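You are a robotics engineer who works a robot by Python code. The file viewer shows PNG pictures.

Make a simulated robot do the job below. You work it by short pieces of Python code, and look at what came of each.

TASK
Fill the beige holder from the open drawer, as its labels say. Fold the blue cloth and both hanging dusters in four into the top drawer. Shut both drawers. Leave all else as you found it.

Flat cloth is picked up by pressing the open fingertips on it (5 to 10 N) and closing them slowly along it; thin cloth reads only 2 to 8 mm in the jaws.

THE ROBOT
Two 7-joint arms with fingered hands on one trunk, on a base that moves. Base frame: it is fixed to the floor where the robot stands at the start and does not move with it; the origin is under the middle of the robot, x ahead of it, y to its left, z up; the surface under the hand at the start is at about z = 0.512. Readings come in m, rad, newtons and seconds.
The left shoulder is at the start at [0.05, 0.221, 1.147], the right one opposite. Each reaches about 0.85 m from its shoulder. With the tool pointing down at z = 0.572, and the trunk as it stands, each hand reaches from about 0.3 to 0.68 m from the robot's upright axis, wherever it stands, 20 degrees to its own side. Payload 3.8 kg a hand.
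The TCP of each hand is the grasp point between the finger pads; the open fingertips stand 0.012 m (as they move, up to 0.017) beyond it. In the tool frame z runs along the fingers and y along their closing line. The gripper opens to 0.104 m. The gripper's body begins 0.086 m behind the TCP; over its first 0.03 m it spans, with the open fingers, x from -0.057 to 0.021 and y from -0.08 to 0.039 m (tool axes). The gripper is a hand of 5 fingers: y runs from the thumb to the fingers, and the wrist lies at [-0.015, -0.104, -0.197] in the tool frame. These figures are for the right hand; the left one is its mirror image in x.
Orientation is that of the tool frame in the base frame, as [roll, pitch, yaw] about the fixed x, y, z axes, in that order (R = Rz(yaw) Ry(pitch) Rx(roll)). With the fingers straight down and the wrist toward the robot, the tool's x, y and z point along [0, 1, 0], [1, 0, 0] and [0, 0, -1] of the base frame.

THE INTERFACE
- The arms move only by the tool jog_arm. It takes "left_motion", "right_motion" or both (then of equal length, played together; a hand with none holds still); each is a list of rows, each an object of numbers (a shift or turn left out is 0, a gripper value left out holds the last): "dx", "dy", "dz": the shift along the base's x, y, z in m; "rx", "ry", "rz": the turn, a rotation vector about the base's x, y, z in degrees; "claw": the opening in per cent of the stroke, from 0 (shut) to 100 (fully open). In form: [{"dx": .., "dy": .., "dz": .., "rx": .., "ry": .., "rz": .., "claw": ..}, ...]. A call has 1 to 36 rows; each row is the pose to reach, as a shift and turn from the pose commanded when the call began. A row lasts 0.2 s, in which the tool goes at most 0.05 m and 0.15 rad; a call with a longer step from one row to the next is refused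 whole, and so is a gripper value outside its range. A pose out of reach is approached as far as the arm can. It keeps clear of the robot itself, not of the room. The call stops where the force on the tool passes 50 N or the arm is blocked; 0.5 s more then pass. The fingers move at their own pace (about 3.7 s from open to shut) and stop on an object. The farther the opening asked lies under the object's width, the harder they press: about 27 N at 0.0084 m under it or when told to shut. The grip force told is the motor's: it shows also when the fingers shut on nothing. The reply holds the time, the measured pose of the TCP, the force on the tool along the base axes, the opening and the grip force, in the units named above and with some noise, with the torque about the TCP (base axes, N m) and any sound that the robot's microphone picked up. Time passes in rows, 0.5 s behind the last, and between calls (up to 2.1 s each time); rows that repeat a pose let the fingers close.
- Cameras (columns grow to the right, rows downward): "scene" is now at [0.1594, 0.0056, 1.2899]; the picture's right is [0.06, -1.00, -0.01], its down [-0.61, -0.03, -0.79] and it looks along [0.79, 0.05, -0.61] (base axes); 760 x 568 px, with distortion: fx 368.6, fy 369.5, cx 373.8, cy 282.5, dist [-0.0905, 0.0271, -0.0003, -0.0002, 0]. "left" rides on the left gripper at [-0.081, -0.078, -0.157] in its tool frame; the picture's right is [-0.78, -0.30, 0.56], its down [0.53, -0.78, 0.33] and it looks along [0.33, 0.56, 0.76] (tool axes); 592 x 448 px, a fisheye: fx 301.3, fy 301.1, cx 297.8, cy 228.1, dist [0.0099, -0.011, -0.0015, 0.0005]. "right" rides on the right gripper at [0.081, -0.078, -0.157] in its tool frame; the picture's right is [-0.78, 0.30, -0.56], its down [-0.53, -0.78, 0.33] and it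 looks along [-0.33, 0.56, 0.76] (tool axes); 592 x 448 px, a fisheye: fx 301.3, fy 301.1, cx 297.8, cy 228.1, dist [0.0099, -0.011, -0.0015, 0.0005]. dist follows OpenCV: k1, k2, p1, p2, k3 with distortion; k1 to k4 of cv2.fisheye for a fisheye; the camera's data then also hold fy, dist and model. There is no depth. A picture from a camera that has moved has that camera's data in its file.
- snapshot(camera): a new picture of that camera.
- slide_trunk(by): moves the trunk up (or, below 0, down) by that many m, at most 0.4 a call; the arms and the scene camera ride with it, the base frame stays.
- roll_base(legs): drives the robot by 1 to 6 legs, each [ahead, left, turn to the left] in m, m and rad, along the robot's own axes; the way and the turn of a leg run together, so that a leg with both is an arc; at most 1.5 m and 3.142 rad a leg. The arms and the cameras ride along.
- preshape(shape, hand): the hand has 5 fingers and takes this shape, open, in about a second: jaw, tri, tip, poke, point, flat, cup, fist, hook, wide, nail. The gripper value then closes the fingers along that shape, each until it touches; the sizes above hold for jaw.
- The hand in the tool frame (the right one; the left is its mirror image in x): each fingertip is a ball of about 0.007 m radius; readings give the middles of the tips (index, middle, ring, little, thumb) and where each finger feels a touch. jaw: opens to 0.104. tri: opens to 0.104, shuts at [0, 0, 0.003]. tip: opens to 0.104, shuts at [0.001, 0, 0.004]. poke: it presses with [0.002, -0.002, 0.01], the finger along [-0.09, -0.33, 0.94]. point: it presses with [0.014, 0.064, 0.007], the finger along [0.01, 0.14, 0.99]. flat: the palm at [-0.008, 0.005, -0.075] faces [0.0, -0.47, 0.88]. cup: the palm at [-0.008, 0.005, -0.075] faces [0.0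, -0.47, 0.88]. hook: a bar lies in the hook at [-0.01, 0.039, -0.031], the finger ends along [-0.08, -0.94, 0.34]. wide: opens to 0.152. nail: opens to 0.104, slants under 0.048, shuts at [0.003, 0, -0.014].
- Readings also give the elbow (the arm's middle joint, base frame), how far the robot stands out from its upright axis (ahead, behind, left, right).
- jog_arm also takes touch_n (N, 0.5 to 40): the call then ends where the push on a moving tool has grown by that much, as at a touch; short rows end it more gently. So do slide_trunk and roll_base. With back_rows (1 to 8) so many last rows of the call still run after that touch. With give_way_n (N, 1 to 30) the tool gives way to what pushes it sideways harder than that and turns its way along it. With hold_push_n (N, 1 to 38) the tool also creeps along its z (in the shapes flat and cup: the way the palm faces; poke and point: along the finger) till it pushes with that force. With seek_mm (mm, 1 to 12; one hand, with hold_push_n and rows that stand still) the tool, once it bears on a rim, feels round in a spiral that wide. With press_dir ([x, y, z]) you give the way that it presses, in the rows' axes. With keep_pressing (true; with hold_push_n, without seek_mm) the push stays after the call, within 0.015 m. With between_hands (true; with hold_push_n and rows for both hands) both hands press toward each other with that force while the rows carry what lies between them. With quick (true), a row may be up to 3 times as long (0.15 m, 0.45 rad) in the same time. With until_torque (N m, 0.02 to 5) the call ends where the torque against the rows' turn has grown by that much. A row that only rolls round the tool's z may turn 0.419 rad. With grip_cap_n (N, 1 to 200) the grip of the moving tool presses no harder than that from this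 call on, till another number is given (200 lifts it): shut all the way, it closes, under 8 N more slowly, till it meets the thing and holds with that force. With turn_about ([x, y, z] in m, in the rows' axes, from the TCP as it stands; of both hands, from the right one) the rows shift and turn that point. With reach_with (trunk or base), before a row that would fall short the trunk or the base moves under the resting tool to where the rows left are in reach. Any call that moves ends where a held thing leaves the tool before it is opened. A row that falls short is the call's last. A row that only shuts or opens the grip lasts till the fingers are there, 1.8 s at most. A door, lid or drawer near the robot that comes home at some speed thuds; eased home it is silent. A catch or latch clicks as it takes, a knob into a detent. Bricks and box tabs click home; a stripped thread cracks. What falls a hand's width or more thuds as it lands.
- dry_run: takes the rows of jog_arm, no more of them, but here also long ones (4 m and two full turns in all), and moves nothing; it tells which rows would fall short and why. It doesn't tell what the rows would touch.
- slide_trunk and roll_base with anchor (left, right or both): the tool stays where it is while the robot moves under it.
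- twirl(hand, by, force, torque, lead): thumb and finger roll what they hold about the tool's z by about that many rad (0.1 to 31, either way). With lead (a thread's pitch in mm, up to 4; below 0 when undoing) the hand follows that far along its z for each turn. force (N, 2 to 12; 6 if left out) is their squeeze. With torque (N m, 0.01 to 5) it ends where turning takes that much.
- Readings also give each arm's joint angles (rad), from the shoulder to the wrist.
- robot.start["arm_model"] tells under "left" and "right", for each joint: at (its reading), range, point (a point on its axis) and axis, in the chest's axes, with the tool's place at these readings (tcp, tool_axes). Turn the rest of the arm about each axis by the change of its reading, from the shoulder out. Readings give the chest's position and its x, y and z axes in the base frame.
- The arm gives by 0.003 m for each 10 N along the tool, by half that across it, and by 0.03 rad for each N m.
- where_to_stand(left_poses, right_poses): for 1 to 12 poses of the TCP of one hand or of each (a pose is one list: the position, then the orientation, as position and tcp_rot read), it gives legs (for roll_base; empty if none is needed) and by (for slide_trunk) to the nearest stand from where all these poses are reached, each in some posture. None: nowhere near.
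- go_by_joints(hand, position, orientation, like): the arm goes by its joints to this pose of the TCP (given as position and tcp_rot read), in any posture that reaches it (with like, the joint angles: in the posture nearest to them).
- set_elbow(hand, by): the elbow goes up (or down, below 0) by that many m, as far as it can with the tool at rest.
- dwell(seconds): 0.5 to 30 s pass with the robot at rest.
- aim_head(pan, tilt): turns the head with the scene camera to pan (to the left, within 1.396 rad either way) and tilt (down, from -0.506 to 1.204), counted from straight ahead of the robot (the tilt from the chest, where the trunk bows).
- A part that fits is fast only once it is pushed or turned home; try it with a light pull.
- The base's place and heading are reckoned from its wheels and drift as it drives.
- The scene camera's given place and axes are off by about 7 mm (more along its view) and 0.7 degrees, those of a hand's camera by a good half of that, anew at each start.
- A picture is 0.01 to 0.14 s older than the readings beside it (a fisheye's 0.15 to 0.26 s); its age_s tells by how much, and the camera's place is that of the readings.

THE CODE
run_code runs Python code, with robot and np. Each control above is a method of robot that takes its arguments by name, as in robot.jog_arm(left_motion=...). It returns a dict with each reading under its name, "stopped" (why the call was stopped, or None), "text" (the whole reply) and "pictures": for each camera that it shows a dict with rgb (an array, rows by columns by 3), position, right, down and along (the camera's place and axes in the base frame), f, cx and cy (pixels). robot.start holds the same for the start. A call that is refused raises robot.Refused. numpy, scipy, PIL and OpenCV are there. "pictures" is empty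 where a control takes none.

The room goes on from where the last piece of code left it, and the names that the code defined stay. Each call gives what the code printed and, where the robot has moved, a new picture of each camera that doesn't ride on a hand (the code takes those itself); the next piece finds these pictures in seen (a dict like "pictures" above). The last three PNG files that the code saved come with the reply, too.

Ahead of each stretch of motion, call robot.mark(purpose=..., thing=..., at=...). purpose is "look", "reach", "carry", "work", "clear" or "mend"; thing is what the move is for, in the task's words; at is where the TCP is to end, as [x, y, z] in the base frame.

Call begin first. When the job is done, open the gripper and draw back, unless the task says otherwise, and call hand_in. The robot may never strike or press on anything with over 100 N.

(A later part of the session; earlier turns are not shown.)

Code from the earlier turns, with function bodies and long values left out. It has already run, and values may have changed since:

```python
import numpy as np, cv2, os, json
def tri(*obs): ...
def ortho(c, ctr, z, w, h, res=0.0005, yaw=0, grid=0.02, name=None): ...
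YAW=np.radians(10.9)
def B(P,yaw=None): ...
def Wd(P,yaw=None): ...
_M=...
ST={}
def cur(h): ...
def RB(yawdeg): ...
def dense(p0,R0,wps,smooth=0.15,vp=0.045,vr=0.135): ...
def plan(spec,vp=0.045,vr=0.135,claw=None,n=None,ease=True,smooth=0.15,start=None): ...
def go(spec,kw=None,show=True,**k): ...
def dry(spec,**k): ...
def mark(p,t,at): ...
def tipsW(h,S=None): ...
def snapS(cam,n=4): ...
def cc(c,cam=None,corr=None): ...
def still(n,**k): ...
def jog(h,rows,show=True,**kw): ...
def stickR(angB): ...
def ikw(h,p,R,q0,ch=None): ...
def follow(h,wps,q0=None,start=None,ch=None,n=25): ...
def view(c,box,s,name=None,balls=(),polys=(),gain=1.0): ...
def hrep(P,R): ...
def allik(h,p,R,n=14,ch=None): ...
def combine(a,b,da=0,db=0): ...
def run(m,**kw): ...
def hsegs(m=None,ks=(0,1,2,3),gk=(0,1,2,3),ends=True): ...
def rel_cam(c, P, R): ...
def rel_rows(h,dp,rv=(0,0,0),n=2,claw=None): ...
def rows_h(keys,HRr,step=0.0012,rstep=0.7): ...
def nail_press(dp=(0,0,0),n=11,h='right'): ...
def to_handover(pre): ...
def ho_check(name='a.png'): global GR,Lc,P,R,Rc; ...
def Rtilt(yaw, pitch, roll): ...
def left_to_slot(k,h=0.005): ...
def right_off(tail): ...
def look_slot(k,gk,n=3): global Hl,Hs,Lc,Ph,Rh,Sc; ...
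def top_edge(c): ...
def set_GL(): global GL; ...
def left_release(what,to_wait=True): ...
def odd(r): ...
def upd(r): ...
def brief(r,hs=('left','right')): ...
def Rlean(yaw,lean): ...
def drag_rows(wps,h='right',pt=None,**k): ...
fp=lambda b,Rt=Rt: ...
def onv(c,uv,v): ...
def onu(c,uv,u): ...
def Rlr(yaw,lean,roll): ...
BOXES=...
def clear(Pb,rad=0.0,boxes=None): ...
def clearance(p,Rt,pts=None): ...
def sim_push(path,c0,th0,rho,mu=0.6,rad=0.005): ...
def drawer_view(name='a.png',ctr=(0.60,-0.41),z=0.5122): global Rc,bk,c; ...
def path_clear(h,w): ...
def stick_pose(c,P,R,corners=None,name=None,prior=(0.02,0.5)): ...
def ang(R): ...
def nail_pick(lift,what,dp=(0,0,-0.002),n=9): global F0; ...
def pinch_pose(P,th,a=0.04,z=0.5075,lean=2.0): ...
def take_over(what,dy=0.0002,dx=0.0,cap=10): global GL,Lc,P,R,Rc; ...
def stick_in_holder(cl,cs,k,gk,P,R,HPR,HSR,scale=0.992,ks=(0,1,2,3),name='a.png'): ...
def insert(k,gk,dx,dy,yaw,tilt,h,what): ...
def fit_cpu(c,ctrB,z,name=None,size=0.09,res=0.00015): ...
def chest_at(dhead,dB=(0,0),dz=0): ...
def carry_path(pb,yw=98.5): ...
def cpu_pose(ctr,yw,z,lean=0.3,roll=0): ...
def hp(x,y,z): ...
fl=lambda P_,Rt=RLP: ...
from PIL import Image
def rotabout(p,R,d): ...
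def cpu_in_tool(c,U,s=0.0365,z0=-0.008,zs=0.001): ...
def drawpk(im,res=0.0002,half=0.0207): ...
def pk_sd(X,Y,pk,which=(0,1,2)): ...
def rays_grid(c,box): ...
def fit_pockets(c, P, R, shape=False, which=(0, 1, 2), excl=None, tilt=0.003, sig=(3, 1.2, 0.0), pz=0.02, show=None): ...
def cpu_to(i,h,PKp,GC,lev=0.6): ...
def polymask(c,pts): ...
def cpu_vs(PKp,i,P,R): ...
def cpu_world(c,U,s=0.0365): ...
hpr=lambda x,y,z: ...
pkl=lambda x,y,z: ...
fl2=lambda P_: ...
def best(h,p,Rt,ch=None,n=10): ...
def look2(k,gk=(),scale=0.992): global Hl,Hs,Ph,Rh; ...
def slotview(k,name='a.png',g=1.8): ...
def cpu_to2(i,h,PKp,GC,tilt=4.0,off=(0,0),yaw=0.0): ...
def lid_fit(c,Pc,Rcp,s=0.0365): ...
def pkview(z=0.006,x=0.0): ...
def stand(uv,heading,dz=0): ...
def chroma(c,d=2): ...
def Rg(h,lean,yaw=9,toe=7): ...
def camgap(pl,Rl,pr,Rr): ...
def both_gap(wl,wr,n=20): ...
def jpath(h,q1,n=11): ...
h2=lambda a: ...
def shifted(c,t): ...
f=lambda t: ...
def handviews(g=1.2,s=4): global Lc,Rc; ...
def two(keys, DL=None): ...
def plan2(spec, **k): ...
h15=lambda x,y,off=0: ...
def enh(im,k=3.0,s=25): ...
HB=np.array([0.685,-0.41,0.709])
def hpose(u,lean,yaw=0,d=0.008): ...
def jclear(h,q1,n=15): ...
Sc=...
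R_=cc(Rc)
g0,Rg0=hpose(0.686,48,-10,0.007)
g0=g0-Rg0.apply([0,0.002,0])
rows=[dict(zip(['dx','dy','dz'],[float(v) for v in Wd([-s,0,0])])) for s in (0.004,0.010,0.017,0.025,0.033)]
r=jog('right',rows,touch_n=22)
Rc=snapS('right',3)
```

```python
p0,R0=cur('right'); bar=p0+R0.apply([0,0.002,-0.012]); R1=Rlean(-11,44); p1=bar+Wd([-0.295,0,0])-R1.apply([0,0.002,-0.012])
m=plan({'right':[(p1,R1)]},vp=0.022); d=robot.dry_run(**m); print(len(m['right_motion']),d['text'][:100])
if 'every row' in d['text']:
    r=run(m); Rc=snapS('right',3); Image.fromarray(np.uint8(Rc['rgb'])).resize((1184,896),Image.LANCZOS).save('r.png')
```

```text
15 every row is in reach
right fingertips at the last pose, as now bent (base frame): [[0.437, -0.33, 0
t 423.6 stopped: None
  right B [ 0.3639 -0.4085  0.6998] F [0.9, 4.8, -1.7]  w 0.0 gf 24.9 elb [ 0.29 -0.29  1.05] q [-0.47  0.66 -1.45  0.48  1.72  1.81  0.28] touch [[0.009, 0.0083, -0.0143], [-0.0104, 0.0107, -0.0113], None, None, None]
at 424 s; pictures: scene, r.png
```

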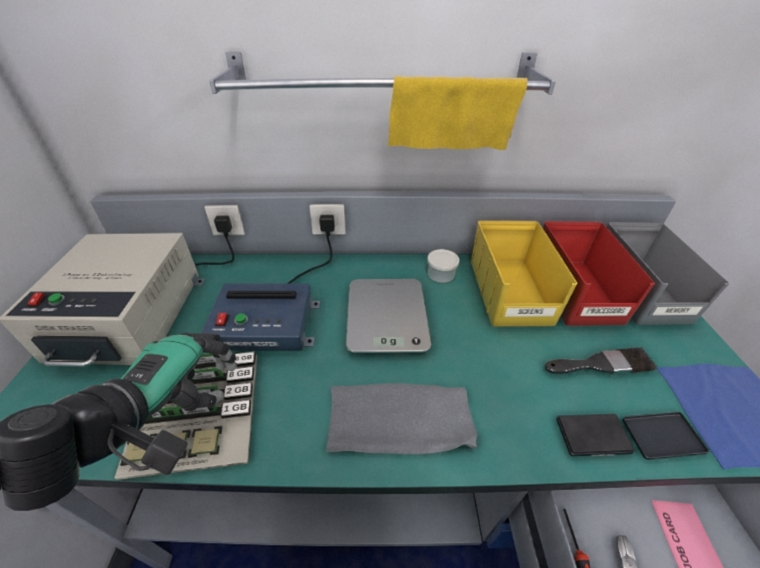

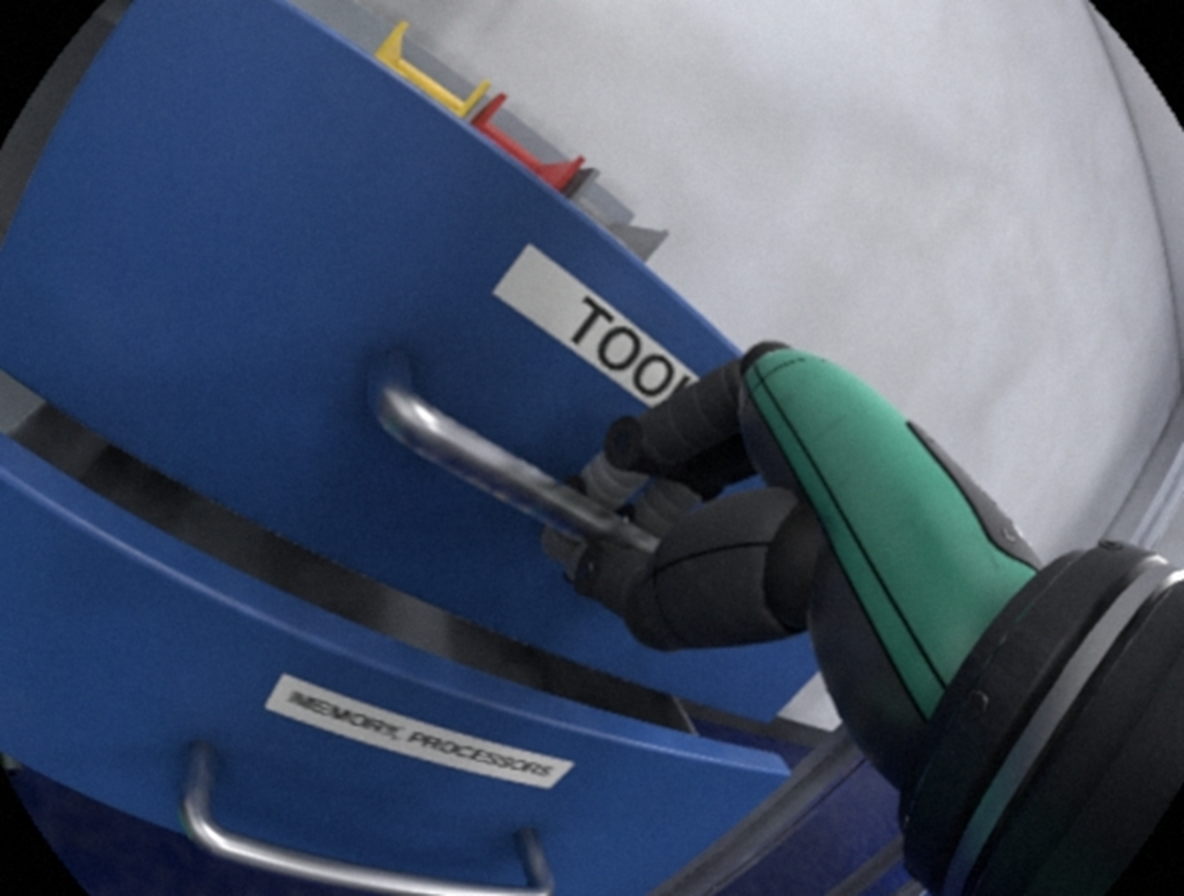

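```python
p0,R0=cur('right')
TOPB=[((0.418,-0.217,0.65),(0.85,-0.212,0.756)),((0.418,-0.597,0.65),(0.85,-0.592,0.756)),((0.397,-0.62,0.64),(0.418,-0.198,0.783)),((0.355,-0.48,0.702),(0.40,-0.33,0.714))]
BOXES0=list(BOXES); BOXES=[b for b in BOXES0 if b[0][0]!=0.725 and b[0][0]!=0.682]+TOPB
w=[(p0+R0.apply([0,0,-0.045]),R0),(Wd([0.335,-0.40,0.83]),Rlean(-5,30)),(Wd([0.48,-0.39,0.90]),Rlean(10,15))]
q,e,mm,ze,pts=follow('right',w); print(q.round(2),e,mm); PP,RR,_=dense(*cur('right'),w); print([clearance(PP[i],RR[i])[0] for i in range(0,400,30)]); d=dry({'right':w})
```

```text
[-0.56  2.05 -1.41  2.06  1.51  1.35 -0.09] 0.000185717252701522 0.1031283267054981
[np.float64(0.042), np.float64(0.057), np.float64(0.071), np.float64(0.081), np.float64(0.088), np.float64(0.1), np.float64(0.112), np.float64(0.118), np.float64(0.11), np.float64(0.106), np.float64(0.108), np.float64(0.114), np.float64(0.125), np.float64(0.136)]
9 rows: every row is in reach
right fingertips at the last pose, as now bent (base frame): [[0.544, -0.286, 0.9], [0.545, -0.303, 0.899], [0.532, -0.325, 0.963], [0.533, -0.337, 0.968], [0.542, -0.294, 0.9]]
at 424 s; pictures: scene
```

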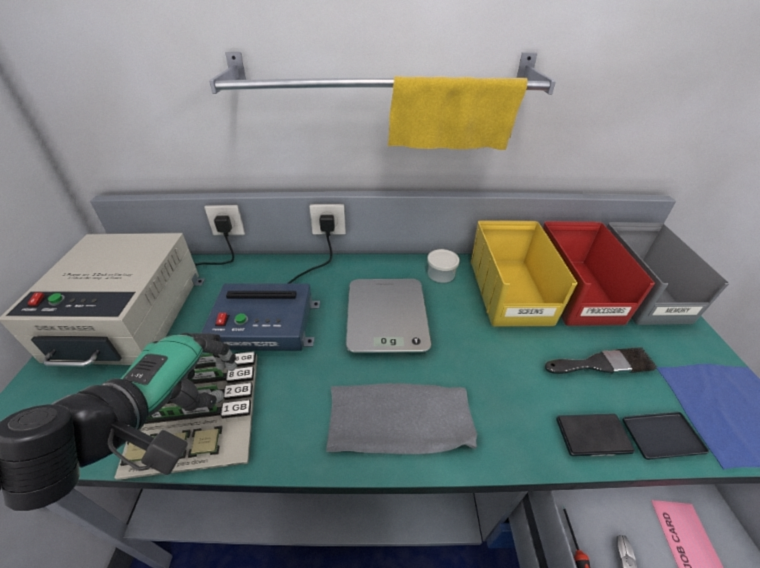

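```python
mark("clear","top drawer's handle",w[-1][0])
r=jog('right',still(1,claw=24))
p0,R0=cur('right'); w=[(p0+R0.apply([0,0.002,-0.045]),R0),(Wd([0.335,-0.40,0.83]),Rlean(-5,30)),(Wd([0.50,-0.42,0.88]),Rlean(10,5))]
r=go({'right':w},vp=0.04)
Rc=snapS('right',5); RD0=Rc; Image.fromarray(np.uint8(Rc['rgb'])).resize((1184,896),Image.LANCZOS).save('r.png')
im,bk=ortho(cc(Rc),Wd([0.62,-0.405,0]),0.66,0.46,0.50,res=0.0005,yaw=YAW); Image.fromarray(im).save('a.png')
```

```text
t 425.7 stopped: None
  right B [ 0.3639 -0.4086  0.6996] F [0.0, -0.1, 0.0] [0.0, 0.3, -1.18] w 0.0245 gf 0.0 elb [ 0.29 -0.29  1.05] q [-0.47  0.67 -1.45  0.48  1.73  1.81  0.28] touch None
t 428.1 stopped: None
  right B [ 0.497  -0.4221  0.8819] F [-0.7, 0.0, 0.3]  w 0.0244 gf 0.1 elb [ 0.48 -0.4   1.38] q [-0.55  2.12 -1.3   2.01  1.53  1.09  0.04] touch None
at 428 s; pictures: scene, r.png, a.png
```

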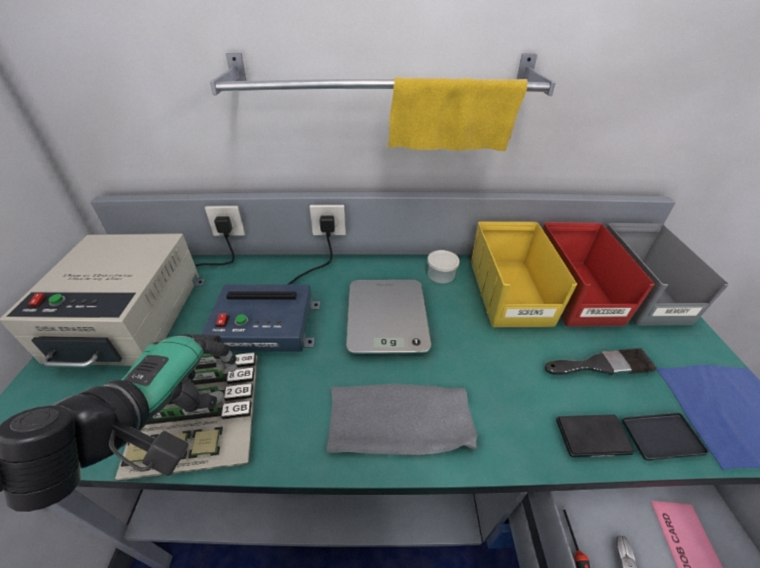

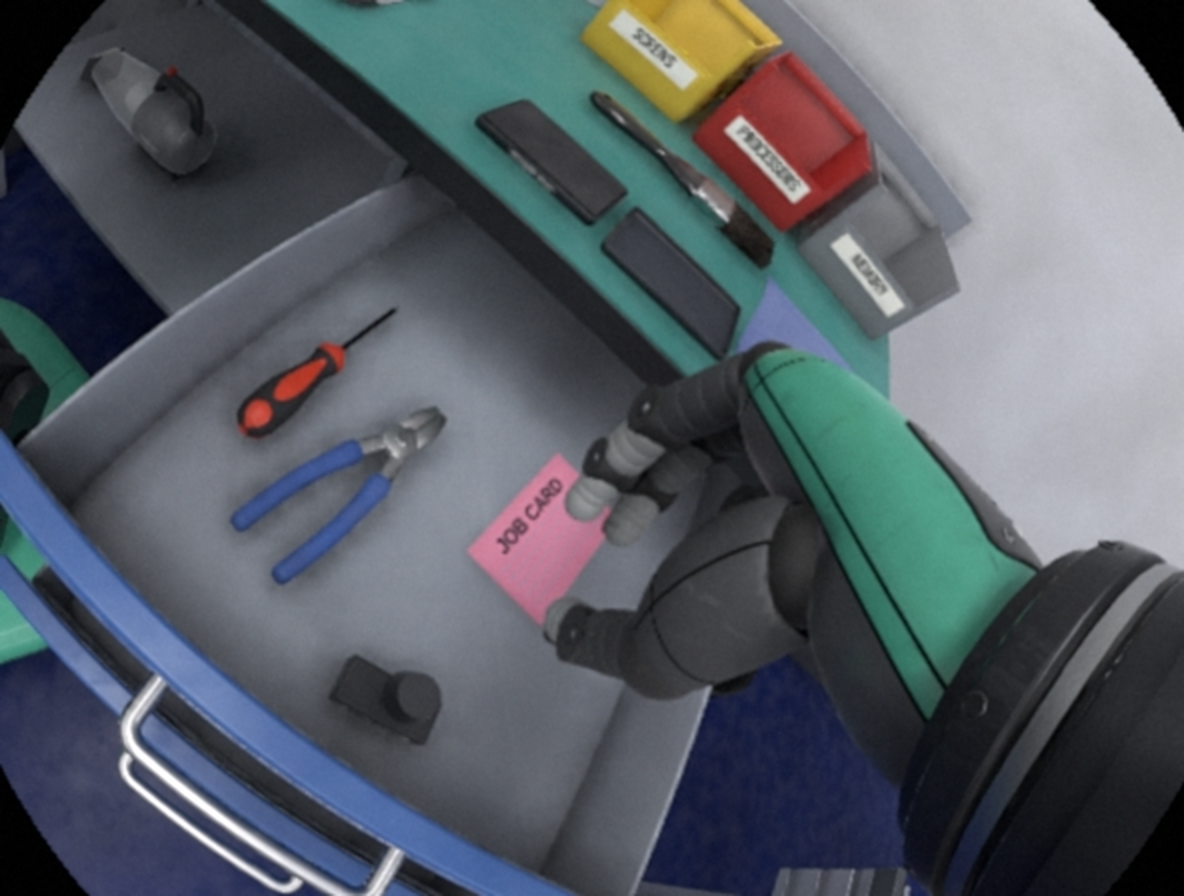

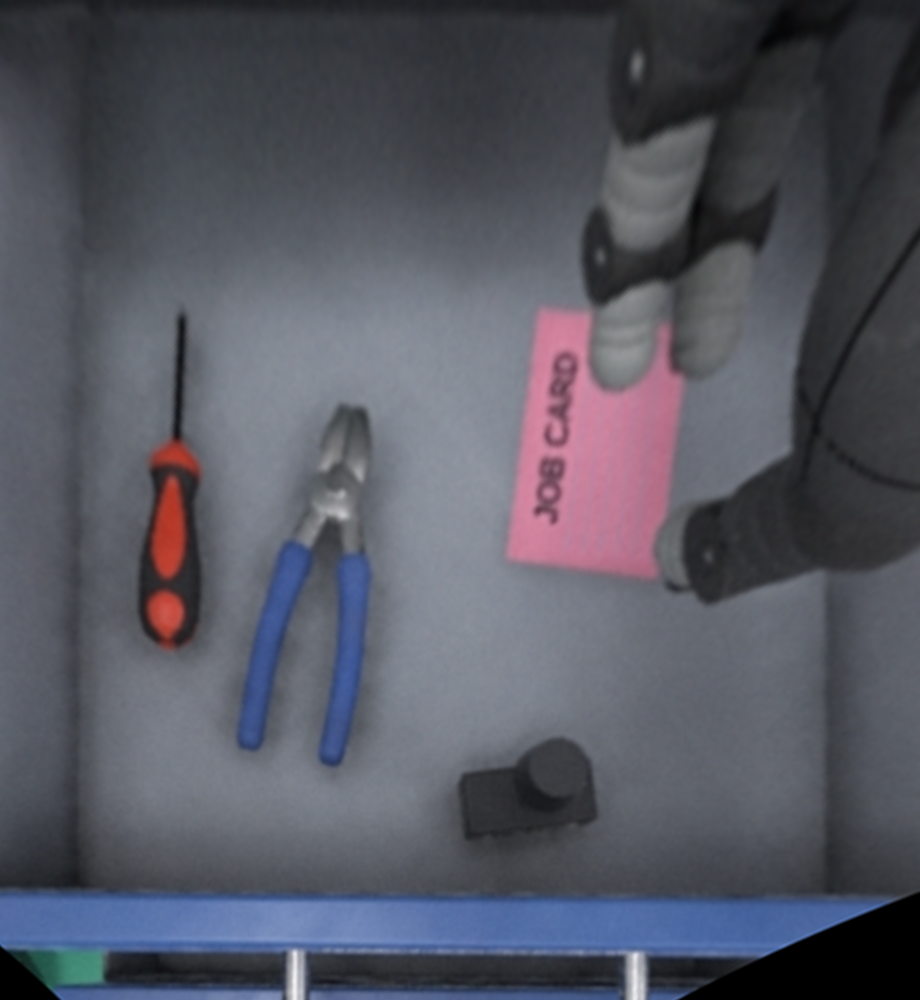

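```python
print('floor z',B(tri((cc(RD0),h2((559,454))),(cc(snapS('scene',3)),(652,501.5)))[0]))
pk=Wd([0.812,0.132,0.84])
w1=[(Wd([0.66,-0.20,0.93]),RB(45)),(Wd([0.79,0.08,0.90]),RB(88)),(pk,RB(90))]
q,e,mm,ze,pts=follow('right',w1,n=50); print(q.round(2),round(e,4),round(mm,2),pts[3])
w2=[(Wd([0.81,0.10,1.05]),RB(90)),(Wd([0.68,-0.30,1.06]),RB(90)),(Wd([0.63,-0.45,1.02]),RB(90)),(Wd([0.635,-0.46,0.85]),RB(90)),(Wd([0.635,-0.52,0.79]),RB(90)),(Wd([0.635,-0.485,0.685]),RB(90))]
st=(pk,RB(90))
for wp in w2:
    q,e,mm,ze,pts=follow('right',[wp],q,st,n=30); st=wp; print(B(wp[0]),q.round(2),round(e,4),round(mm,2),pts[3].round(2),clearance(*wp,pts))
d=dry({'right':w1+w2[:4]},vp=0.09,vr=0.3)
print(both_gap([cur('left')],w1))
```

```text
floor z [ 0.7199 -0.448   0.6562]
[-1.1   2.52  0.61  2.03 -0.56  0.16  1.9 ] 0.1498 0.05 [ 0.6406 -0.2897  1.3556]
[0.81 0.1  1.05] [-1.1   2.52  1.    1.86 -0.83  0.63  2.36] 0.1498 0.05 [ 0.64 -0.28  1.37] [0.263 0.369 0.339 0.389]
[ 0.68 -0.3   1.06] [-0.79  1.25  0.93  1.96 -1.1   1.61  1.76] 0.0215 0.05 [ 0.37 -0.42  1.21] [0.275 0.394 0.349 0.392]
[ 0.63 -0.45  1.02] [-0.83  1.17  0.98  1.54 -1.21  1.84  1.32] 0.0001 0.17 [ 0.35 -0.41  1.2 ] [0.243 0.373 0.313 0.359]
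[ 0.635 -0.46   0.85 ] [-0.49  1.31  0.12  1.21 -1.06  1.43  0.96] 0.0002 0.17 [ 0.4  -0.42  1.2 ] [0.073 0.225 0.146 0.191]
[ 0.635 -0.52   0.79 ] [ 0.38  1.03 -0.34  0.43 -1.46  1.66  0.61] 0.0002 0.35 [ 0.49 -0.38  1.13] [0.015 0.177 0.089 0.133]
[ 0.635 -0.485  0.685] [ 0.31  0.83 -0.13  0.38 -1.68  1.51  0.56] 0.033 0.16 [ 0.49 -0.35  1.09] [0.007 0.071 0.01  0.057]
20 rows: every row is in reach
right fingertips at the last pose, as now bent (base frame): [[0.698, -0.314, 0.846], [0.715, -0.31, 0.846], [0.736, -0.334, 0.906], [0.747, -0.333, 0.912], [0.714, -0.352, 0.847]]
0.151
at 428 s; pictures: scene
```

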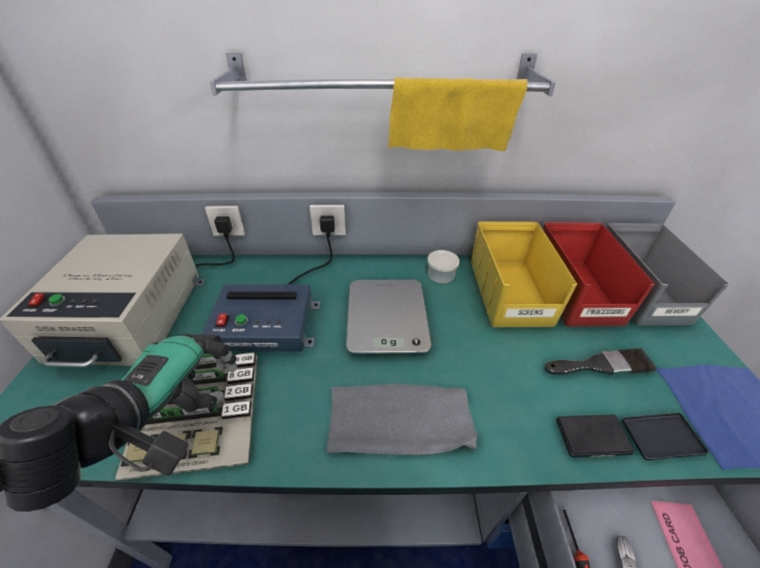

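```python
import inspect
S=snapS('scene',6)
Image.fromarray(cv2.resize(cc(S)['rgb'],None,fx=1.8,fy=1.8,interpolation=cv2.INTER_CUBIC)).save('a.png')
im,back=ortho(cc(S),Wd([0.82,-0.2,0]),0.825,1.1,0.4,res=0.0008,yaw=YAW,name='b.png')
Rc=snapS('right',4); Lc=snapS('left',4)
Image.fromarray(np.hstack([cc(Lc)['rgb'],cc(Rc)['rgb']])).save('c.png')
for h in ('left','right'):
    print(h,B(cur(h)[0]),ST[h+'_joint angles'],ST[h+'_fingertips'])
print(_M['right']['rg']); print(BOXES)
```

```text
left [0.79   0.2996 0.9799] [0.424, 1.532, -1.028, 2.417, -0.223, -0.642, 1.702] [[-0.0077, 0.0209, 0.0042], [0.0075, 0.0206, 0.0043], [0.0252, -0.0068, -0.0556], [0.0356, -0.008, -0.0619], [0.0002, -0.0219, 0.0029]]
right [ 0.497  -0.4221  0.8819] [-0.553, 2.119, -1.302, 2.009, 1.532, 1.086, 0.038] [[0.0092, 0.0201, 0.0038], [-0.0094, 0.0201, 0.004], [-0.025, -0.0067, -0.0555], [-0.0357, -0.0077, -0.0622], [0.0005, -0.0213, 0.0033]]
[[-1.1519  2.9671]
 [-0.4014  2.5656]
 [-2.5656  2.5656]
 [ 0.0349  2.5133]
 [-2.8623  2.8623]
 [-2.0071  2.0071]
 [-3.002   3.002 ]]
[((0.386, -0.217, 0.5), (0.85, -0.212, 0.606)), ((0.386, -0.594, 0.5), (0.85, -0.589, 0.606)), ((0.368, -0.612, 0.49), (0.387, -0.198, 0.639)), ((0.7, -0.66, 0.785), (1.3, 0.8, 0.822)), ((0.418, -0.217, 0.65), (0.85, -0.212, 0.756)), ((0.418, -0.597, 0.65), (0.85, -0.592, 0.756)), ((0.397, -0.62, 0.64), (0.418, -0.198, 0.783)), ((0.355, -0.48, 0.702), (0.4, -0.33, 0.714))]
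at 428 s; pictures: a.png, b.png, c.png
```

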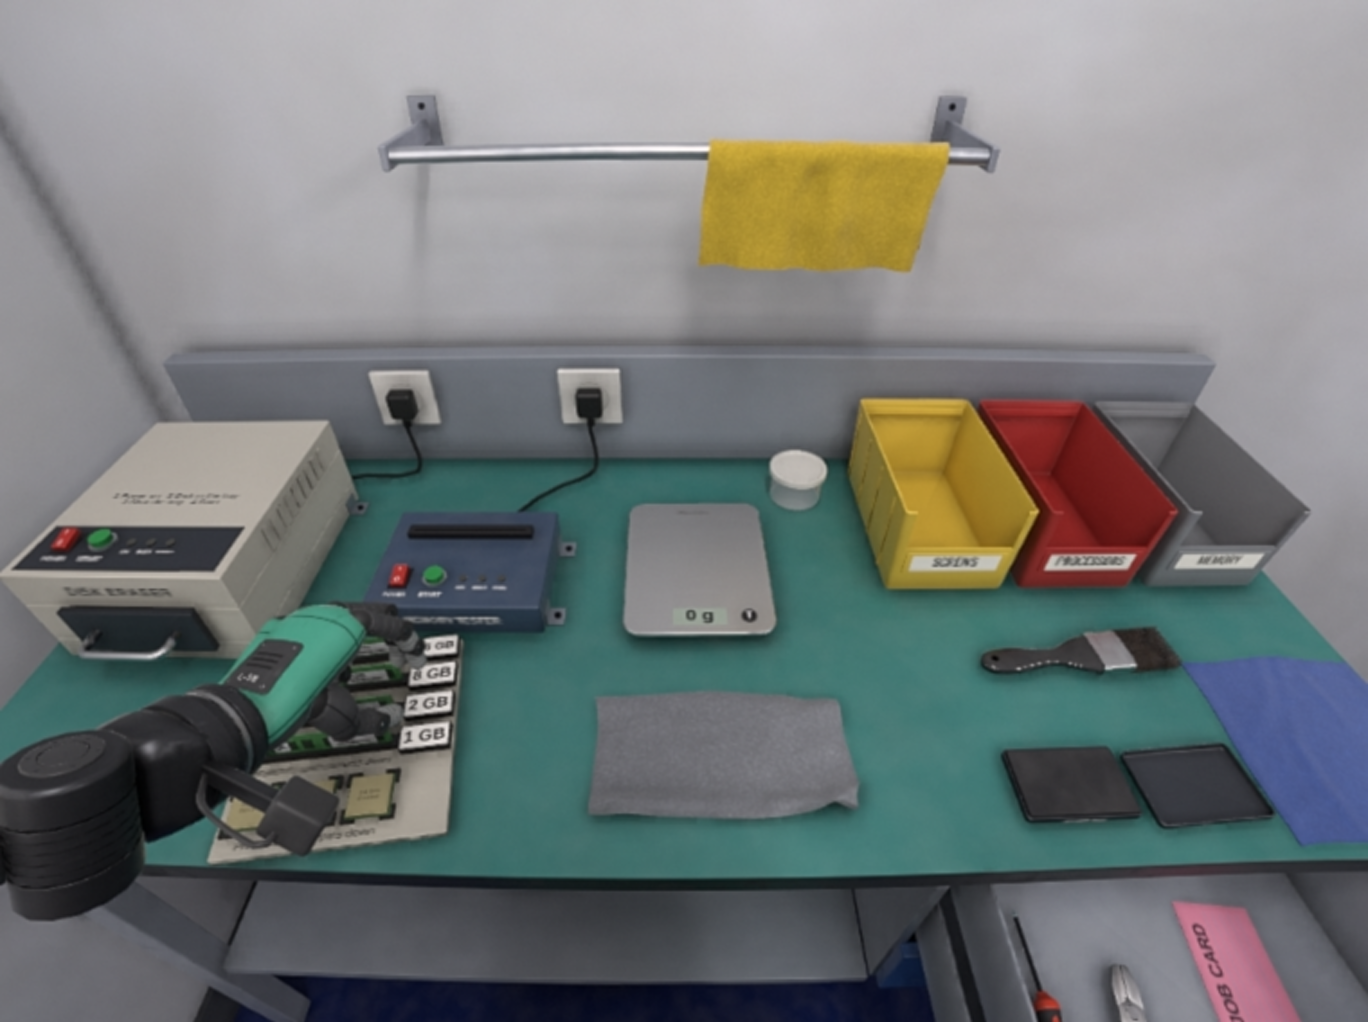

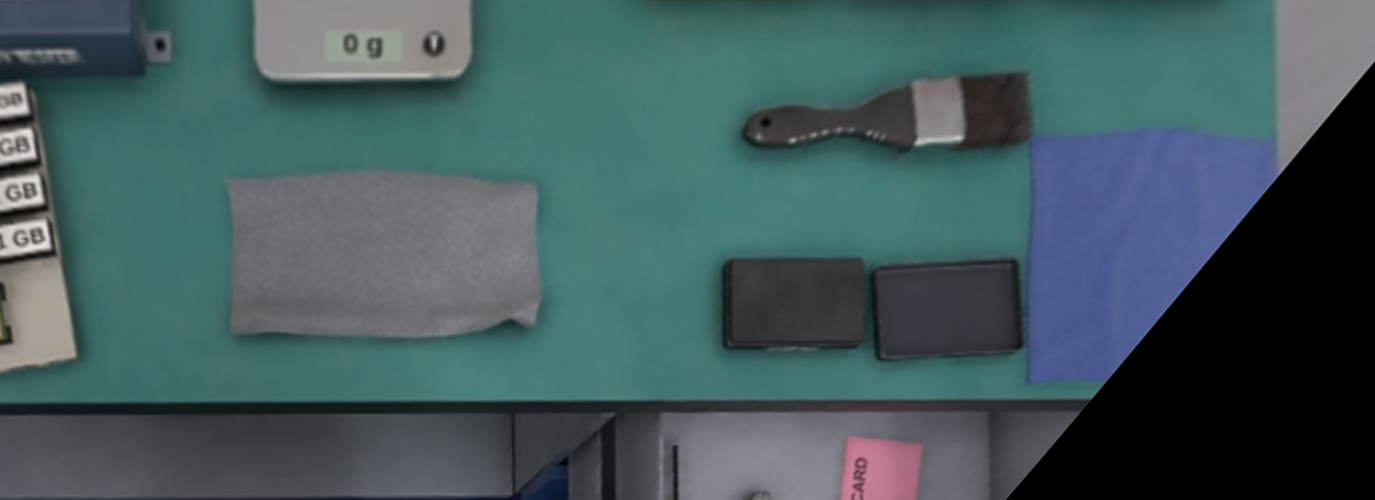

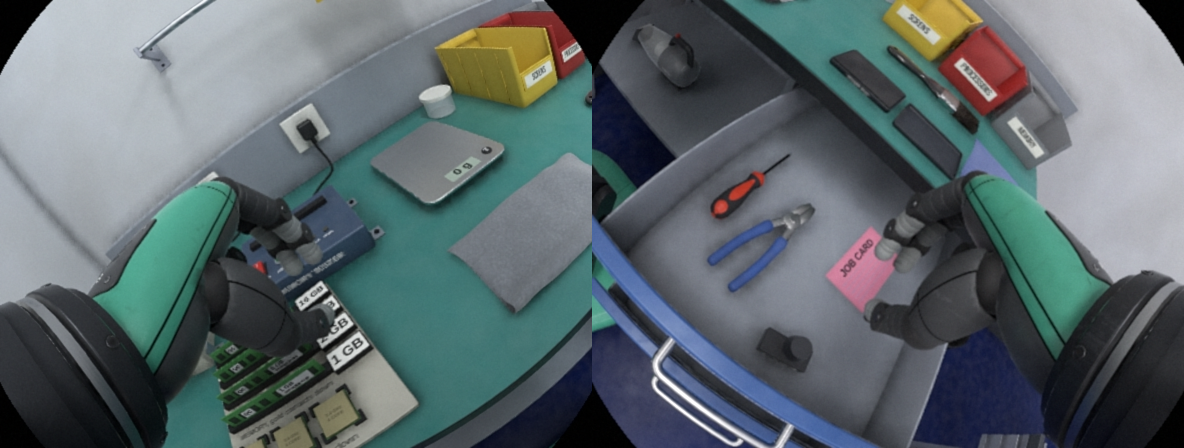

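```python
print([B(back(*p))[:2].round(4) for p in [(228,182),(538,185),(537,325),(232,333),(385,172),(385,337)]])
w=[(Wd([0.64,-0.24,0.93]),Rlean(45,5)),(Wd([0.80,0.01,0.915]),RB(85)),(Wd([0.815,0.043,0.875]),RB(90))]
dry({'right':w})
w2=w+[(Wd([0.815,0.043,0.835]),RB(90)),(Wd([0.81,0.04,0.98]),RB(90)),(Wd([0.68,-0.3,0.98]),Rlean(40,5)),(Wd([0.655,-0.52,0.92]),Rlean(0,10)),(Wd([0.655,-0.52,0.77]),Rlean(0,10)),(Wd([0.555,-0.52,0.68]),Rlean(0,20))]
try: dry({'right':w2},vp=0.12,vr=0.4)
except Exception as e: print(e)
print(follow('right',w)[:4])
for y,l in [(0,20),(0,10),(-10,20),(0,30)]:
    print(y,l,clearance(Wd([0.555,-0.52,0.68]),Rlean(y,l)),clearance(Wd([0.655,-0.52,0.77]),Rlean(y,l)))
```

```text
[array([0.8744, 0.1676]), array([ 0.872 , -0.0804]), array([ 0.76  , -0.0796]), array([0.7536, 0.1644]), array([0.8824, 0.042 ]), array([0.7504, 0.042 ])]
15 rows: right hand would fall short: row 13, 14, 15 (row 13: joint 1, 2 at its end (1 is at the shoulder); short by 0.006 m and 0.017 rad; another posture of the arm reaches the last pose; with reach_with the robot looks for a place from which the rows are in reach)
right fingertips at the last pose, as now bent (base frame): [[0.779, 0.214, 0.871], [0.797, 0.218, 0.871], [0.818, 0.194, 0.931], [0.829, 0.195, 0.937], [0.796, 0.176, 0.872]]
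16 rows: right hand would fall short: row 6, 7 (row 6: joint 1, 2 at its end (1 is at the shoulder); short by 0.075 m and 0.122 rad; another posture of the arm reaches the last pose; with reach_with the robot looks for a place from which the rows are in reach)
right fingertips at the last pose, as now bent (base frame): [[0.661, -0.393, 0.683], [0.665, -0.411, 0.683], [0.623, -0.435, 0.73], [0.622, -0.446, 0.735], [0.625, -0.409, 0.67]]
(array([-1.1019,  2.5156,  0.5504,  1.9139, -0.3209,  0.2836,  1.6282]), np.float64(0.07593380102659797), np.float64(0.04999999999999982), np.float64(1.3538712235492065))
0 20 [ 0.014  0.    -0.018] [0.028 0.127 0.103]
0 10 [0.014 0.026 0.012] [0.018 0.16  0.121]
-10 20 [ 0.012  0.006 -0.018] [0.038 0.139 0.112]
0 30 [ 0.014  0.    -0.042] [0.037 0.093 0.074]
at 428 s; pictures: scene
```

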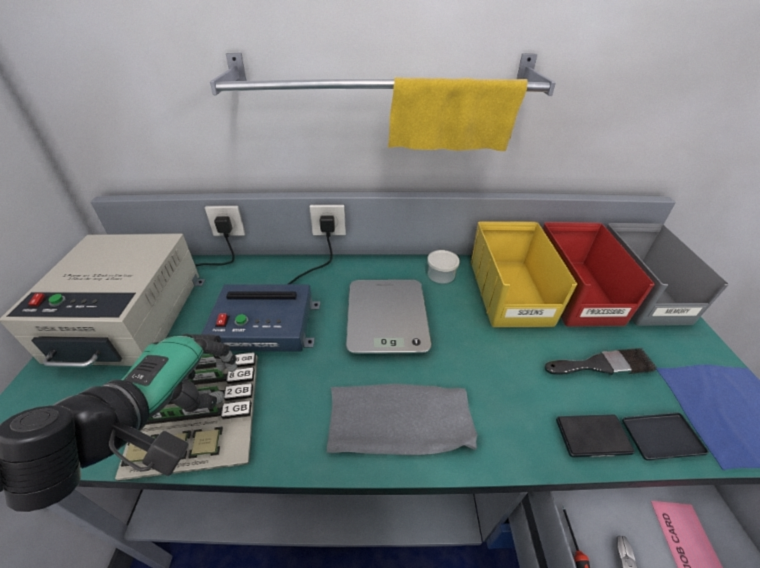

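```python
ph=Wd([0.815,0.043,0.885]); Rh=RB(90)
sol=allik('right',ph,Rh,n=40)
wd=[(Wd([0.815,0.043,0.835]),RB(90)),(Wd([0.81,0.04,0.98]),RB(88)),(Wd([0.70,-0.28,0.98]),Rlean(35,5)),(Wd([0.655,-0.52,0.92]),Rlean(0,8)),(Wd([0.655,-0.52,0.77]),Rlean(0,8)),(Wd([0.555,-0.52,0.68]),Rlean(0,8))]
for m_,q,el in sol:
    f=follow('right',wd,q0=q,start=(ph,Rh),n=40)
    print(m_,q,el,'|',f[0].round(2),round(f[1],4),round(f[2],2),round(f[3],2))
```

```text
0.87 [ 0.75  0.62 -1.    1.62  1.39 -1.14 -0.87] [ 0.59 -0.28  1.09] | [ 1.68  2.12 -2.52  1.57  2.81 -0.28 -1.7 ] 0.1169 0.05 1.08
0.76 [ 1.36  0.7  -1.81  1.62 -1.25  0.7   2.23] [ 0.64 -0.3   1.21] | [ 2.76  2.52 -2.52  0.73 -1.21  0.92  1.38] 0.0253 0.05 1.06
0.73 [ 0.61  0.52 -0.79  1.62  1.25 -1.28 -0.91] [ 0.57 -0.26  1.06] | [-0.45  0.47  0.75  0.97  1.73 -0.86 -1.64] 0.0002 0.25 1.04
0.71 [ 0.58  0.5  -0.75  1.62  1.23 -1.3  -0.92] [ 0.56 -0.25  1.06] | [-0.44  0.46  0.78  0.97  1.7  -0.88 -1.64] 0.0001 0.25 1.04
0.71 [ 0.95  0.69 -1.26  1.62 -1.6   0.99  2.29] [ 0.6  -0.3   1.13] | [ 0.66  1.18 -2.51  0.97  1.66  0.99  0.42] 0.0002 0.05 1.12
0.69 [ 0.57  0.49 -0.74  1.62  1.21 -1.31 -0.92] [ 0.56 -0.25  1.06] | [-0.43  0.45  0.79  0.97  1.68 -0.89 -1.64] 0.0002 0.25 1.04
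0.6 [ 0.5   0.4  -0.61  1.62  1.12 -1.4  -0.96] [ 0.55 -0.23  1.04] | [-0.36  0.4   0.92  0.97  1.52 -0.97 -1.63] 0.0001 0.25 1.03
0.54 [ 0.45  0.33 -0.53  1.62 -2.1   1.47  2.15] [ 0.54 -0.21  1.03] | [-0.3   0.36  1.01  0.97 -1.73  1.02  1.5 ] 0.0001 0.25 1.02
0.51 [ 0.43  0.3  -0.49  1.62 -2.13  1.5   2.13] [ 0.54 -0.21  1.02] | [-0.28  0.35  1.05  0.97 -1.78  1.05  1.5 ] 0.0001 0.25 1.01
0.44 [ 1.6   0.62 -2.13  1.62  2.2  -0.54 -1.05] [ 0.66 -0.28  1.26] | [ 2.76  2.52 -2.52  0.73  1.93 -0.92 -1.76] 0.0253 0.05 1.06
0.4 [ 0.37  0.17 -0.35  1.62  0.87 -1.6  -1.09] [ 0.53 -0.17  1.01] | [-0.18  0.31  1.19  0.97  1.2  -1.13 -1.67] 0.0001 0.21 1.0
0.36 [ 1.65  0.59 -2.2   1.62 -0.84  0.5   2.03] [ 0.66 -0.28  1.27] | [ 2.76  2.52 -2.52  0.73 -1.21  0.92  1.38] 0.0253 0.05 1.06
0.26 [ 0.31 -0.07 -0.14  1.62 -2.52  1.75  1.89] [ 0.51 -0.11  1.  ] | [-0.06  0.27  1.37  0.97 -2.14  1.22  1.41] 0.0001 0.05 0.98
0.25 [ 1.73  0.54 -2.31  1.62  2.48 -0.45 -1.22] [ 0.67 -0.26  1.29] | [ 2.76  2.52 -2.52  0.73  1.93 -0.92 -1.76] 0.0253 0.05 1.06
0.07 [ 1.84  0.43 -2.49  1.62 -0.25  0.39  1.62] [ 0.68 -0.24  1.31] | [ 2.76  2.52 -2.52  0.73 -1.21  0.92  1.38] 0.0253 0.05 1.06
0.05 [ 1.86  0.41 -2.52  1.62 -0.19  0.39  1.57] [ 0.68 -0.23  1.32] | [ 2.76  2.52 -2.52  0.73 -1.21  0.92  1.38] 0.0253 0.05 1.06
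0.05 [ 1.82  0.45 -2.46  1.62  2.81 -0.4  -1.46] [ 0.68 -0.24  1.31] | [ 2.76  2.52 -2.52  0.73  1.93 -0.92 -1.76] 0.0253 0.05 1.06
at 428 s; pictures: none, as the robot has not moved
```

```python
for q in ([0.58,0.5,-0.75,1.62,1.23,-1.3,-0.92],[0.45,0.33,-0.53,1.62,-2.1,1.47,2.15],[0.75,0.62,-1.,1.62,1.39,-1.14,-0.87]):
    print(q); print(jclear('right',np.array(q),11))
# via a cartesian path + set_elbow?
q=np.array(ST['right_joint angles'])
```

```text
[0.58, 0.5, -0.75, 1.62, 1.23, -1.3, -0.92]
[[ 0.5  -0.42  0.88  0.13  0.23  0.2   0.25]
 [ 0.5  -0.39  0.83  0.09  0.18  0.15  0.2 ]
 [ 0.52 -0.35  0.78  0.07  0.14  0.12  0.15]
 [ 0.55 -0.3   0.75  0.08  0.12  0.1   0.13]
 [ 0.59 -0.25  0.72  0.04  0.11  0.11  0.14]
 [ 0.64 -0.19  0.72  0.    0.12  0.06  0.11]
 [ 0.68 -0.14  0.73  0.    0.13  0.03  0.08]
 [ 0.73 -0.09  0.75  0.    0.11  0.03  0.08]
 [ 0.76 -0.04  0.78  0.    0.12  0.07  0.12]
 [ 0.79  0.    0.83  0.04  0.15  0.12  0.16]
 [ 0.82  0.04  0.88  0.1   0.2   0.17  0.21]]
[0.45, 0.33, -0.53, 1.62, -2.1, 1.47, 2.15]
[[ 0.5  -0.42  0.88  0.13  0.23  0.2   0.25]
 [ 0.53 -0.31  0.87  0.13  0.22  0.16  0.19]
 [ 0.54 -0.21  0.89  0.14  0.2   0.14  0.15]
 [ 0.54 -0.14  0.91  0.13  0.19  0.12  0.12]
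 [ 0.53 -0.09  0.92  0.14  0.17  0.13  0.14]
 [ 0.53 -0.05  0.92  0.13  0.16  0.1   0.1 ]
 [ 0.54 -0.02  0.89  0.1   0.17  0.07  0.07]
 [ 0.59 -0.    0.87  0.06  0.15  0.07  0.08]
 [ 0.65  0.02  0.85  0.05  0.14  0.09  0.12]
 [ 0.73  0.03  0.86  0.06  0.16  0.13  0.17]
 [ 0.81  0.04  0.88  0.1   0.2   0.17  0.19]]
[0.75, 0.62, -1.0, 1.62, 1.39, -1.14, -0.87]
[[ 0.5  -0.42  0.88  0.13  0.23  0.2   0.25]
 [ 0.5  -0.4   0.83  0.09  0.19  0.16  0.2 ]
 [ 0.52 -0.36  0.79  0.07  0.15  0.12  0.16]
 [ 0.55 -0.32  0.75  0.09  0.12  0.1   0.14]
 [ 0.59 -0.27  0.73  0.04  0.12  0.12  0.14]
 [ 0.63 -0.22  0.72  0.    0.12  0.07  0.12]
 [ 0.68 -0.16  0.73  0.    0.13  0.03  0.08]
 [ 0.72 -0.1   0.75  0.    0.11  0.03  0.08]
 [ 0.76 -0.05  0.78  0.    0.12  0.07  0.11]
 [ 0.79 -0.    0.83  0.04  0.15  0.12  0.16]
 [ 0.82  0.04  0.88  0.1   0.2   0.17  0.22]]
at 428 s; pictures: none, as the robot has not moved
```

```python
res=[]
for P in [(0.70,-0.12,1.0),(0.75,-0.05,1.0),(0.78,0.0,0.98),(0.66,-0.2,1.02),(0.74,-0.06,1.05)]:
  for yaw,lean in [(90,0),(70,10),(60,20),(80,15),(45,0)]:
    for q0 in ([0.58,0.5,-0.75,1.62,1.23,-1.3,-0.92],[0.95,0.69,-1.26,1.62,1.55,-0.99,-0.85]):
        q,e,pts=ikw('right',Wd(P),Rlean(yaw,lean),q0)
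        if e>1e-3: continue
        J=jclear('right',q,15)
        res.append((J[:,2].min(),J[:,3:].min(),P,yaw,lean,q.round(2)))
for r_ in sorted(res,key=lambda x:-x[0])[:14]: print(r_)
```

```text
(np.float64(0.87), np.float64(0.12), (0.66, -0.2, 1.02), 60, 20, array([ 0.96,  2.08, -1.48,  2.32,  2.79, -0.63, -1.75]))
(np.float64(0.86), np.float64(0.1), (0.66, -0.2, 1.02), 70, 10, array([ 0.84,  2.  , -1.23,  2.3 ,  2.51, -0.74, -1.48]))
(np.float64(0.85), np.float64(0.09), (0.7, -0.12, 1.0), 60, 20, array([ 0.78,  1.81, -1.28,  2.37,  2.51, -0.35, -1.4 ]))
(np.float64(0.85), np.float64(0.09), (0.66, -0.2, 1.02), 80, 15, array([ 0.74,  1.93, -1.16,  2.19,  2.65, -0.9 , -1.72]))
(np.float64(0.85), np.float64(0.08), (0.74, -0.06, 1.05), 60, 20, array([ 0.76,  1.6 , -1.  ,  2.39,  1.85, -0.43, -0.55]))
(np.float64(0.84), np.float64(0.08), (0.7, -0.12, 1.0), 70, 10, array([ 0.74,  1.7 , -1.09,  2.32,  2.09, -0.61, -1.  ]))
(np.float64(0.84), np.float64(0.07), (0.75, -0.05, 1.0), 60, 20, array([ 0.68,  1.47, -1.06,  2.3 ,  1.68, -0.38, -0.53]))
(np.float64(0.84), np.float64(0.08), (0.66, -0.2, 1.02), 90, 0, array([ 0.84,  1.82, -1.08,  2.25,  2.21, -1.04, -1.37]))
(np.float64(0.84), np.float64(0.06), (0.74, -0.06, 1.05), 45, 0, array([ 1.02,  1.36, -1.07,  2.44,  1.26, -0.99,  0.31]))
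(np.float64(0.83), np.float64(0.06), (0.7, -0.12, 1.0), 80, 15, array([ 0.68,  1.65, -1.03,  2.21,  2.34, -0.74, -1.35]))
(np.float64(0.83), np.float64(0.04), (0.75, -0.05, 1.0), 45, 0, array([ 0.93,  1.28, -1.15,  2.37,  1.08, -0.92,  0.34]))
(np.float64(0.83), np.float64(0.06), (0.74, -0.06, 1.05), 70, 10, array([ 0.9 ,  1.43, -1.  ,  2.29,  1.81, -0.79, -0.55]))
(np.float64(0.82), np.float64(0.05), (0.7, -0.12, 1.0), 90, 0, array([ 0.89,  1.48, -1.08,  2.22,  1.93, -1.03, -1.02]))
(np.float64(0.82), np.float64(0.05), (0.75, -0.05, 1.0), 70, 10, array([ 0.83,  1.34, -1.07,  2.22,  1.69, -0.72, -0.57]))
at 428 s; pictures: none, as the robot has not moved
```

```python
res=[]
for P in [(0.75,-0.05,1.0),(0.74,-0.06,1.06),(0.78,-0.03,1.04),(0.72,-0.15,1.05)]:
  for yaw,lean in [(90,0),(75,10),(60,25),(85,25)]:
    for m_,q,el in allik('right',Wd(P),Rlean(yaw,lean),n=12):
        if q[5]>0 or q[1]>1.35 or m_<0.2: continue
        J=jclear('right',q,13)
        res.append((J[:,2].min(),J[:,3:].min(),P,yaw,lean,q.round(2),el))
for r_ in sorted(res,key=lambda x:-x[1])[:14]: print(r_)
```

```text
(np.float64(0.81), np.float64(0.04), (0.74, -0.06, 1.06), 90, 0, array([ 1.29,  1.24, -1.28,  2.14,  1.92, -1.13, -0.77]), array([ 0.53, -0.4 ,  1.24]))
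(np.float64(0.82), np.float64(0.04), (0.78, -0.03, 1.04), 75, 10, array([ 1.77,  1.22, -1.92,  2.11,  2.02, -0.66, -0.71]), array([ 0.53, -0.4 ,  1.28]))
(np.float64(0.78), np.float64(0.03), (0.75, -0.05, 1.0), 60, 25, array([-0.16,  0.18,  0.21,  2.29,  1.16, -1.47, -0.86]), array([ 0.38, -0.19,  0.99]))
(np.float64(0.81), np.float64(0.03), (0.72, -0.15, 1.05), 75, 10, array([-0.42,  1.26,  0.42,  2.21,  1.94, -1.15, -0.92]), array([ 0.4 , -0.42,  1.19]))
(np.float64(0.8), np.float64(0.03), (0.72, -0.15, 1.05), 60, 25, array([-0.53,  0.83,  0.57,  2.3 ,  1.82, -1.12, -0.89]), array([ 0.33, -0.36,  1.1 ]))
(np.float64(0.8), np.float64(0.03), (0.72, -0.15, 1.05), 60, 25, array([-0.53,  0.83,  0.57,  2.3 ,  1.82, -1.12, -0.89]), array([ 0.33, -0.36,  1.1 ]))
(np.float64(0.8), np.float64(0.02), (0.78, -0.03, 1.04), 90, 0, array([ 1.7 ,  1.06, -1.78,  1.98,  2.03, -0.95, -0.84]), array([ 0.57, -0.37,  1.28]))
(np.float64(0.8), np.float64(0.02), (0.72, -0.15, 1.05), 90, 0, array([ 0.17,  1.02,  0.02,  2.14,  1.72, -1.62, -0.92]), array([ 0.46, -0.38,  1.13]))
(np.float64(0.79), np.float64(0.02), (0.72, -0.15, 1.05), 60, 25, array([-0.14,  0.3 ,  0.57,  2.3 ,  1.47, -1.67, -0.85]), array([ 0.38, -0.23,  1.  ]))
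(np.float64(0.77), np.float64(0.0), (0.75, -0.05, 1.0), 90, 0, array([ 0.32,  0.58, -0.24,  2.08,  1.3 , -1.72, -0.83]), array([ 0.51, -0.29,  1.04]))
(np.float64(0.77), np.float64(0.0), (0.75, -0.05, 1.0), 85, 25, array([ 0.06,  0.56,  0.01,  2.01,  1.61, -1.49, -1.06]), array([ 0.44, -0.29,  1.03]))
(np.float64(0.78), np.float64(0.0), (0.74, -0.06, 1.06), 85, 25, array([ 0.15,  0.41,  0.16,  2.11,  1.56, -1.73, -0.9 ]), array([ 0.47, -0.25,  1.01]))
(np.float64(0.78), np.float64(0.0), (0.78, -0.03, 1.04), 75, 10, array([ 0.31,  0.49, -0.12,  2.11,  1.25, -1.62, -0.64]), array([ 0.51, -0.27,  1.03]))
(np.float64(0.78), np.float64(0.0), (0.78, -0.03, 1.04), 85, 25, array([ 0.34,  0.86, -0.31,  1.97,  1.83, -1.21, -0.98]), array([ 0.49, -0.35,  1.09]))
at 428 s; pictures: none, as the robot has not moved
```

```python
ph=Wd([0.815,0.043,0.895]); Rh=RB(90)
q,e,pts=ikw('right',ph,Rh,[0.45,0.33,-0.53,1.62,-2.1,1.47,2.15]); print(q.round(2),e); print(jclear('right',q,11)[:,3:].min(0))
mark('reach','grey duster',Wd([0.815,0.043,0.835]))
try:
    r=upd(robot.go_by_joints(hand='right',position=list(map(float,ph)),orientation=list(map(float,Rh.as_euler('xyz'))),like=list(map(float,q)))); brief(r,('right',))
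    print(ST['right_joint angles'])
    Rc=snapS('right',5); Image.fromarray(cv2.resize(cc(Rc)['rgb'],None,fx=2,fy=2,interpolation=cv2.INTER_CUBIC)).save('a.png')
    im,back=ortho(cc(Rc),Wd([0.815,0.043,0]),0.823,0.4,0.25,res=0.0004,yaw=YAW,name='b.png')
except robot.Refused as e: print(e)
```

```text
[ 0.46  0.34 -0.52  1.64 -2.09  1.49  2.16] 0.00017388802725331457
[0.06 0.15 0.07 0.07]
t 432.9 stopped: None
  right B [0.8157 0.0429 0.8952] F [-1.0, -1.0, -0.2]  w 0.0244 gf 0.0 elb [ 0.55 -0.22  1.03] q [ 0.48  0.35 -0.54  1.64 -2.07  1.48  2.17] touch None
[0.475, 0.351, -0.538, 1.641, -2.072, 1.48, 2.175]
at 433 s; pictures: scene, a.png, b.png
```

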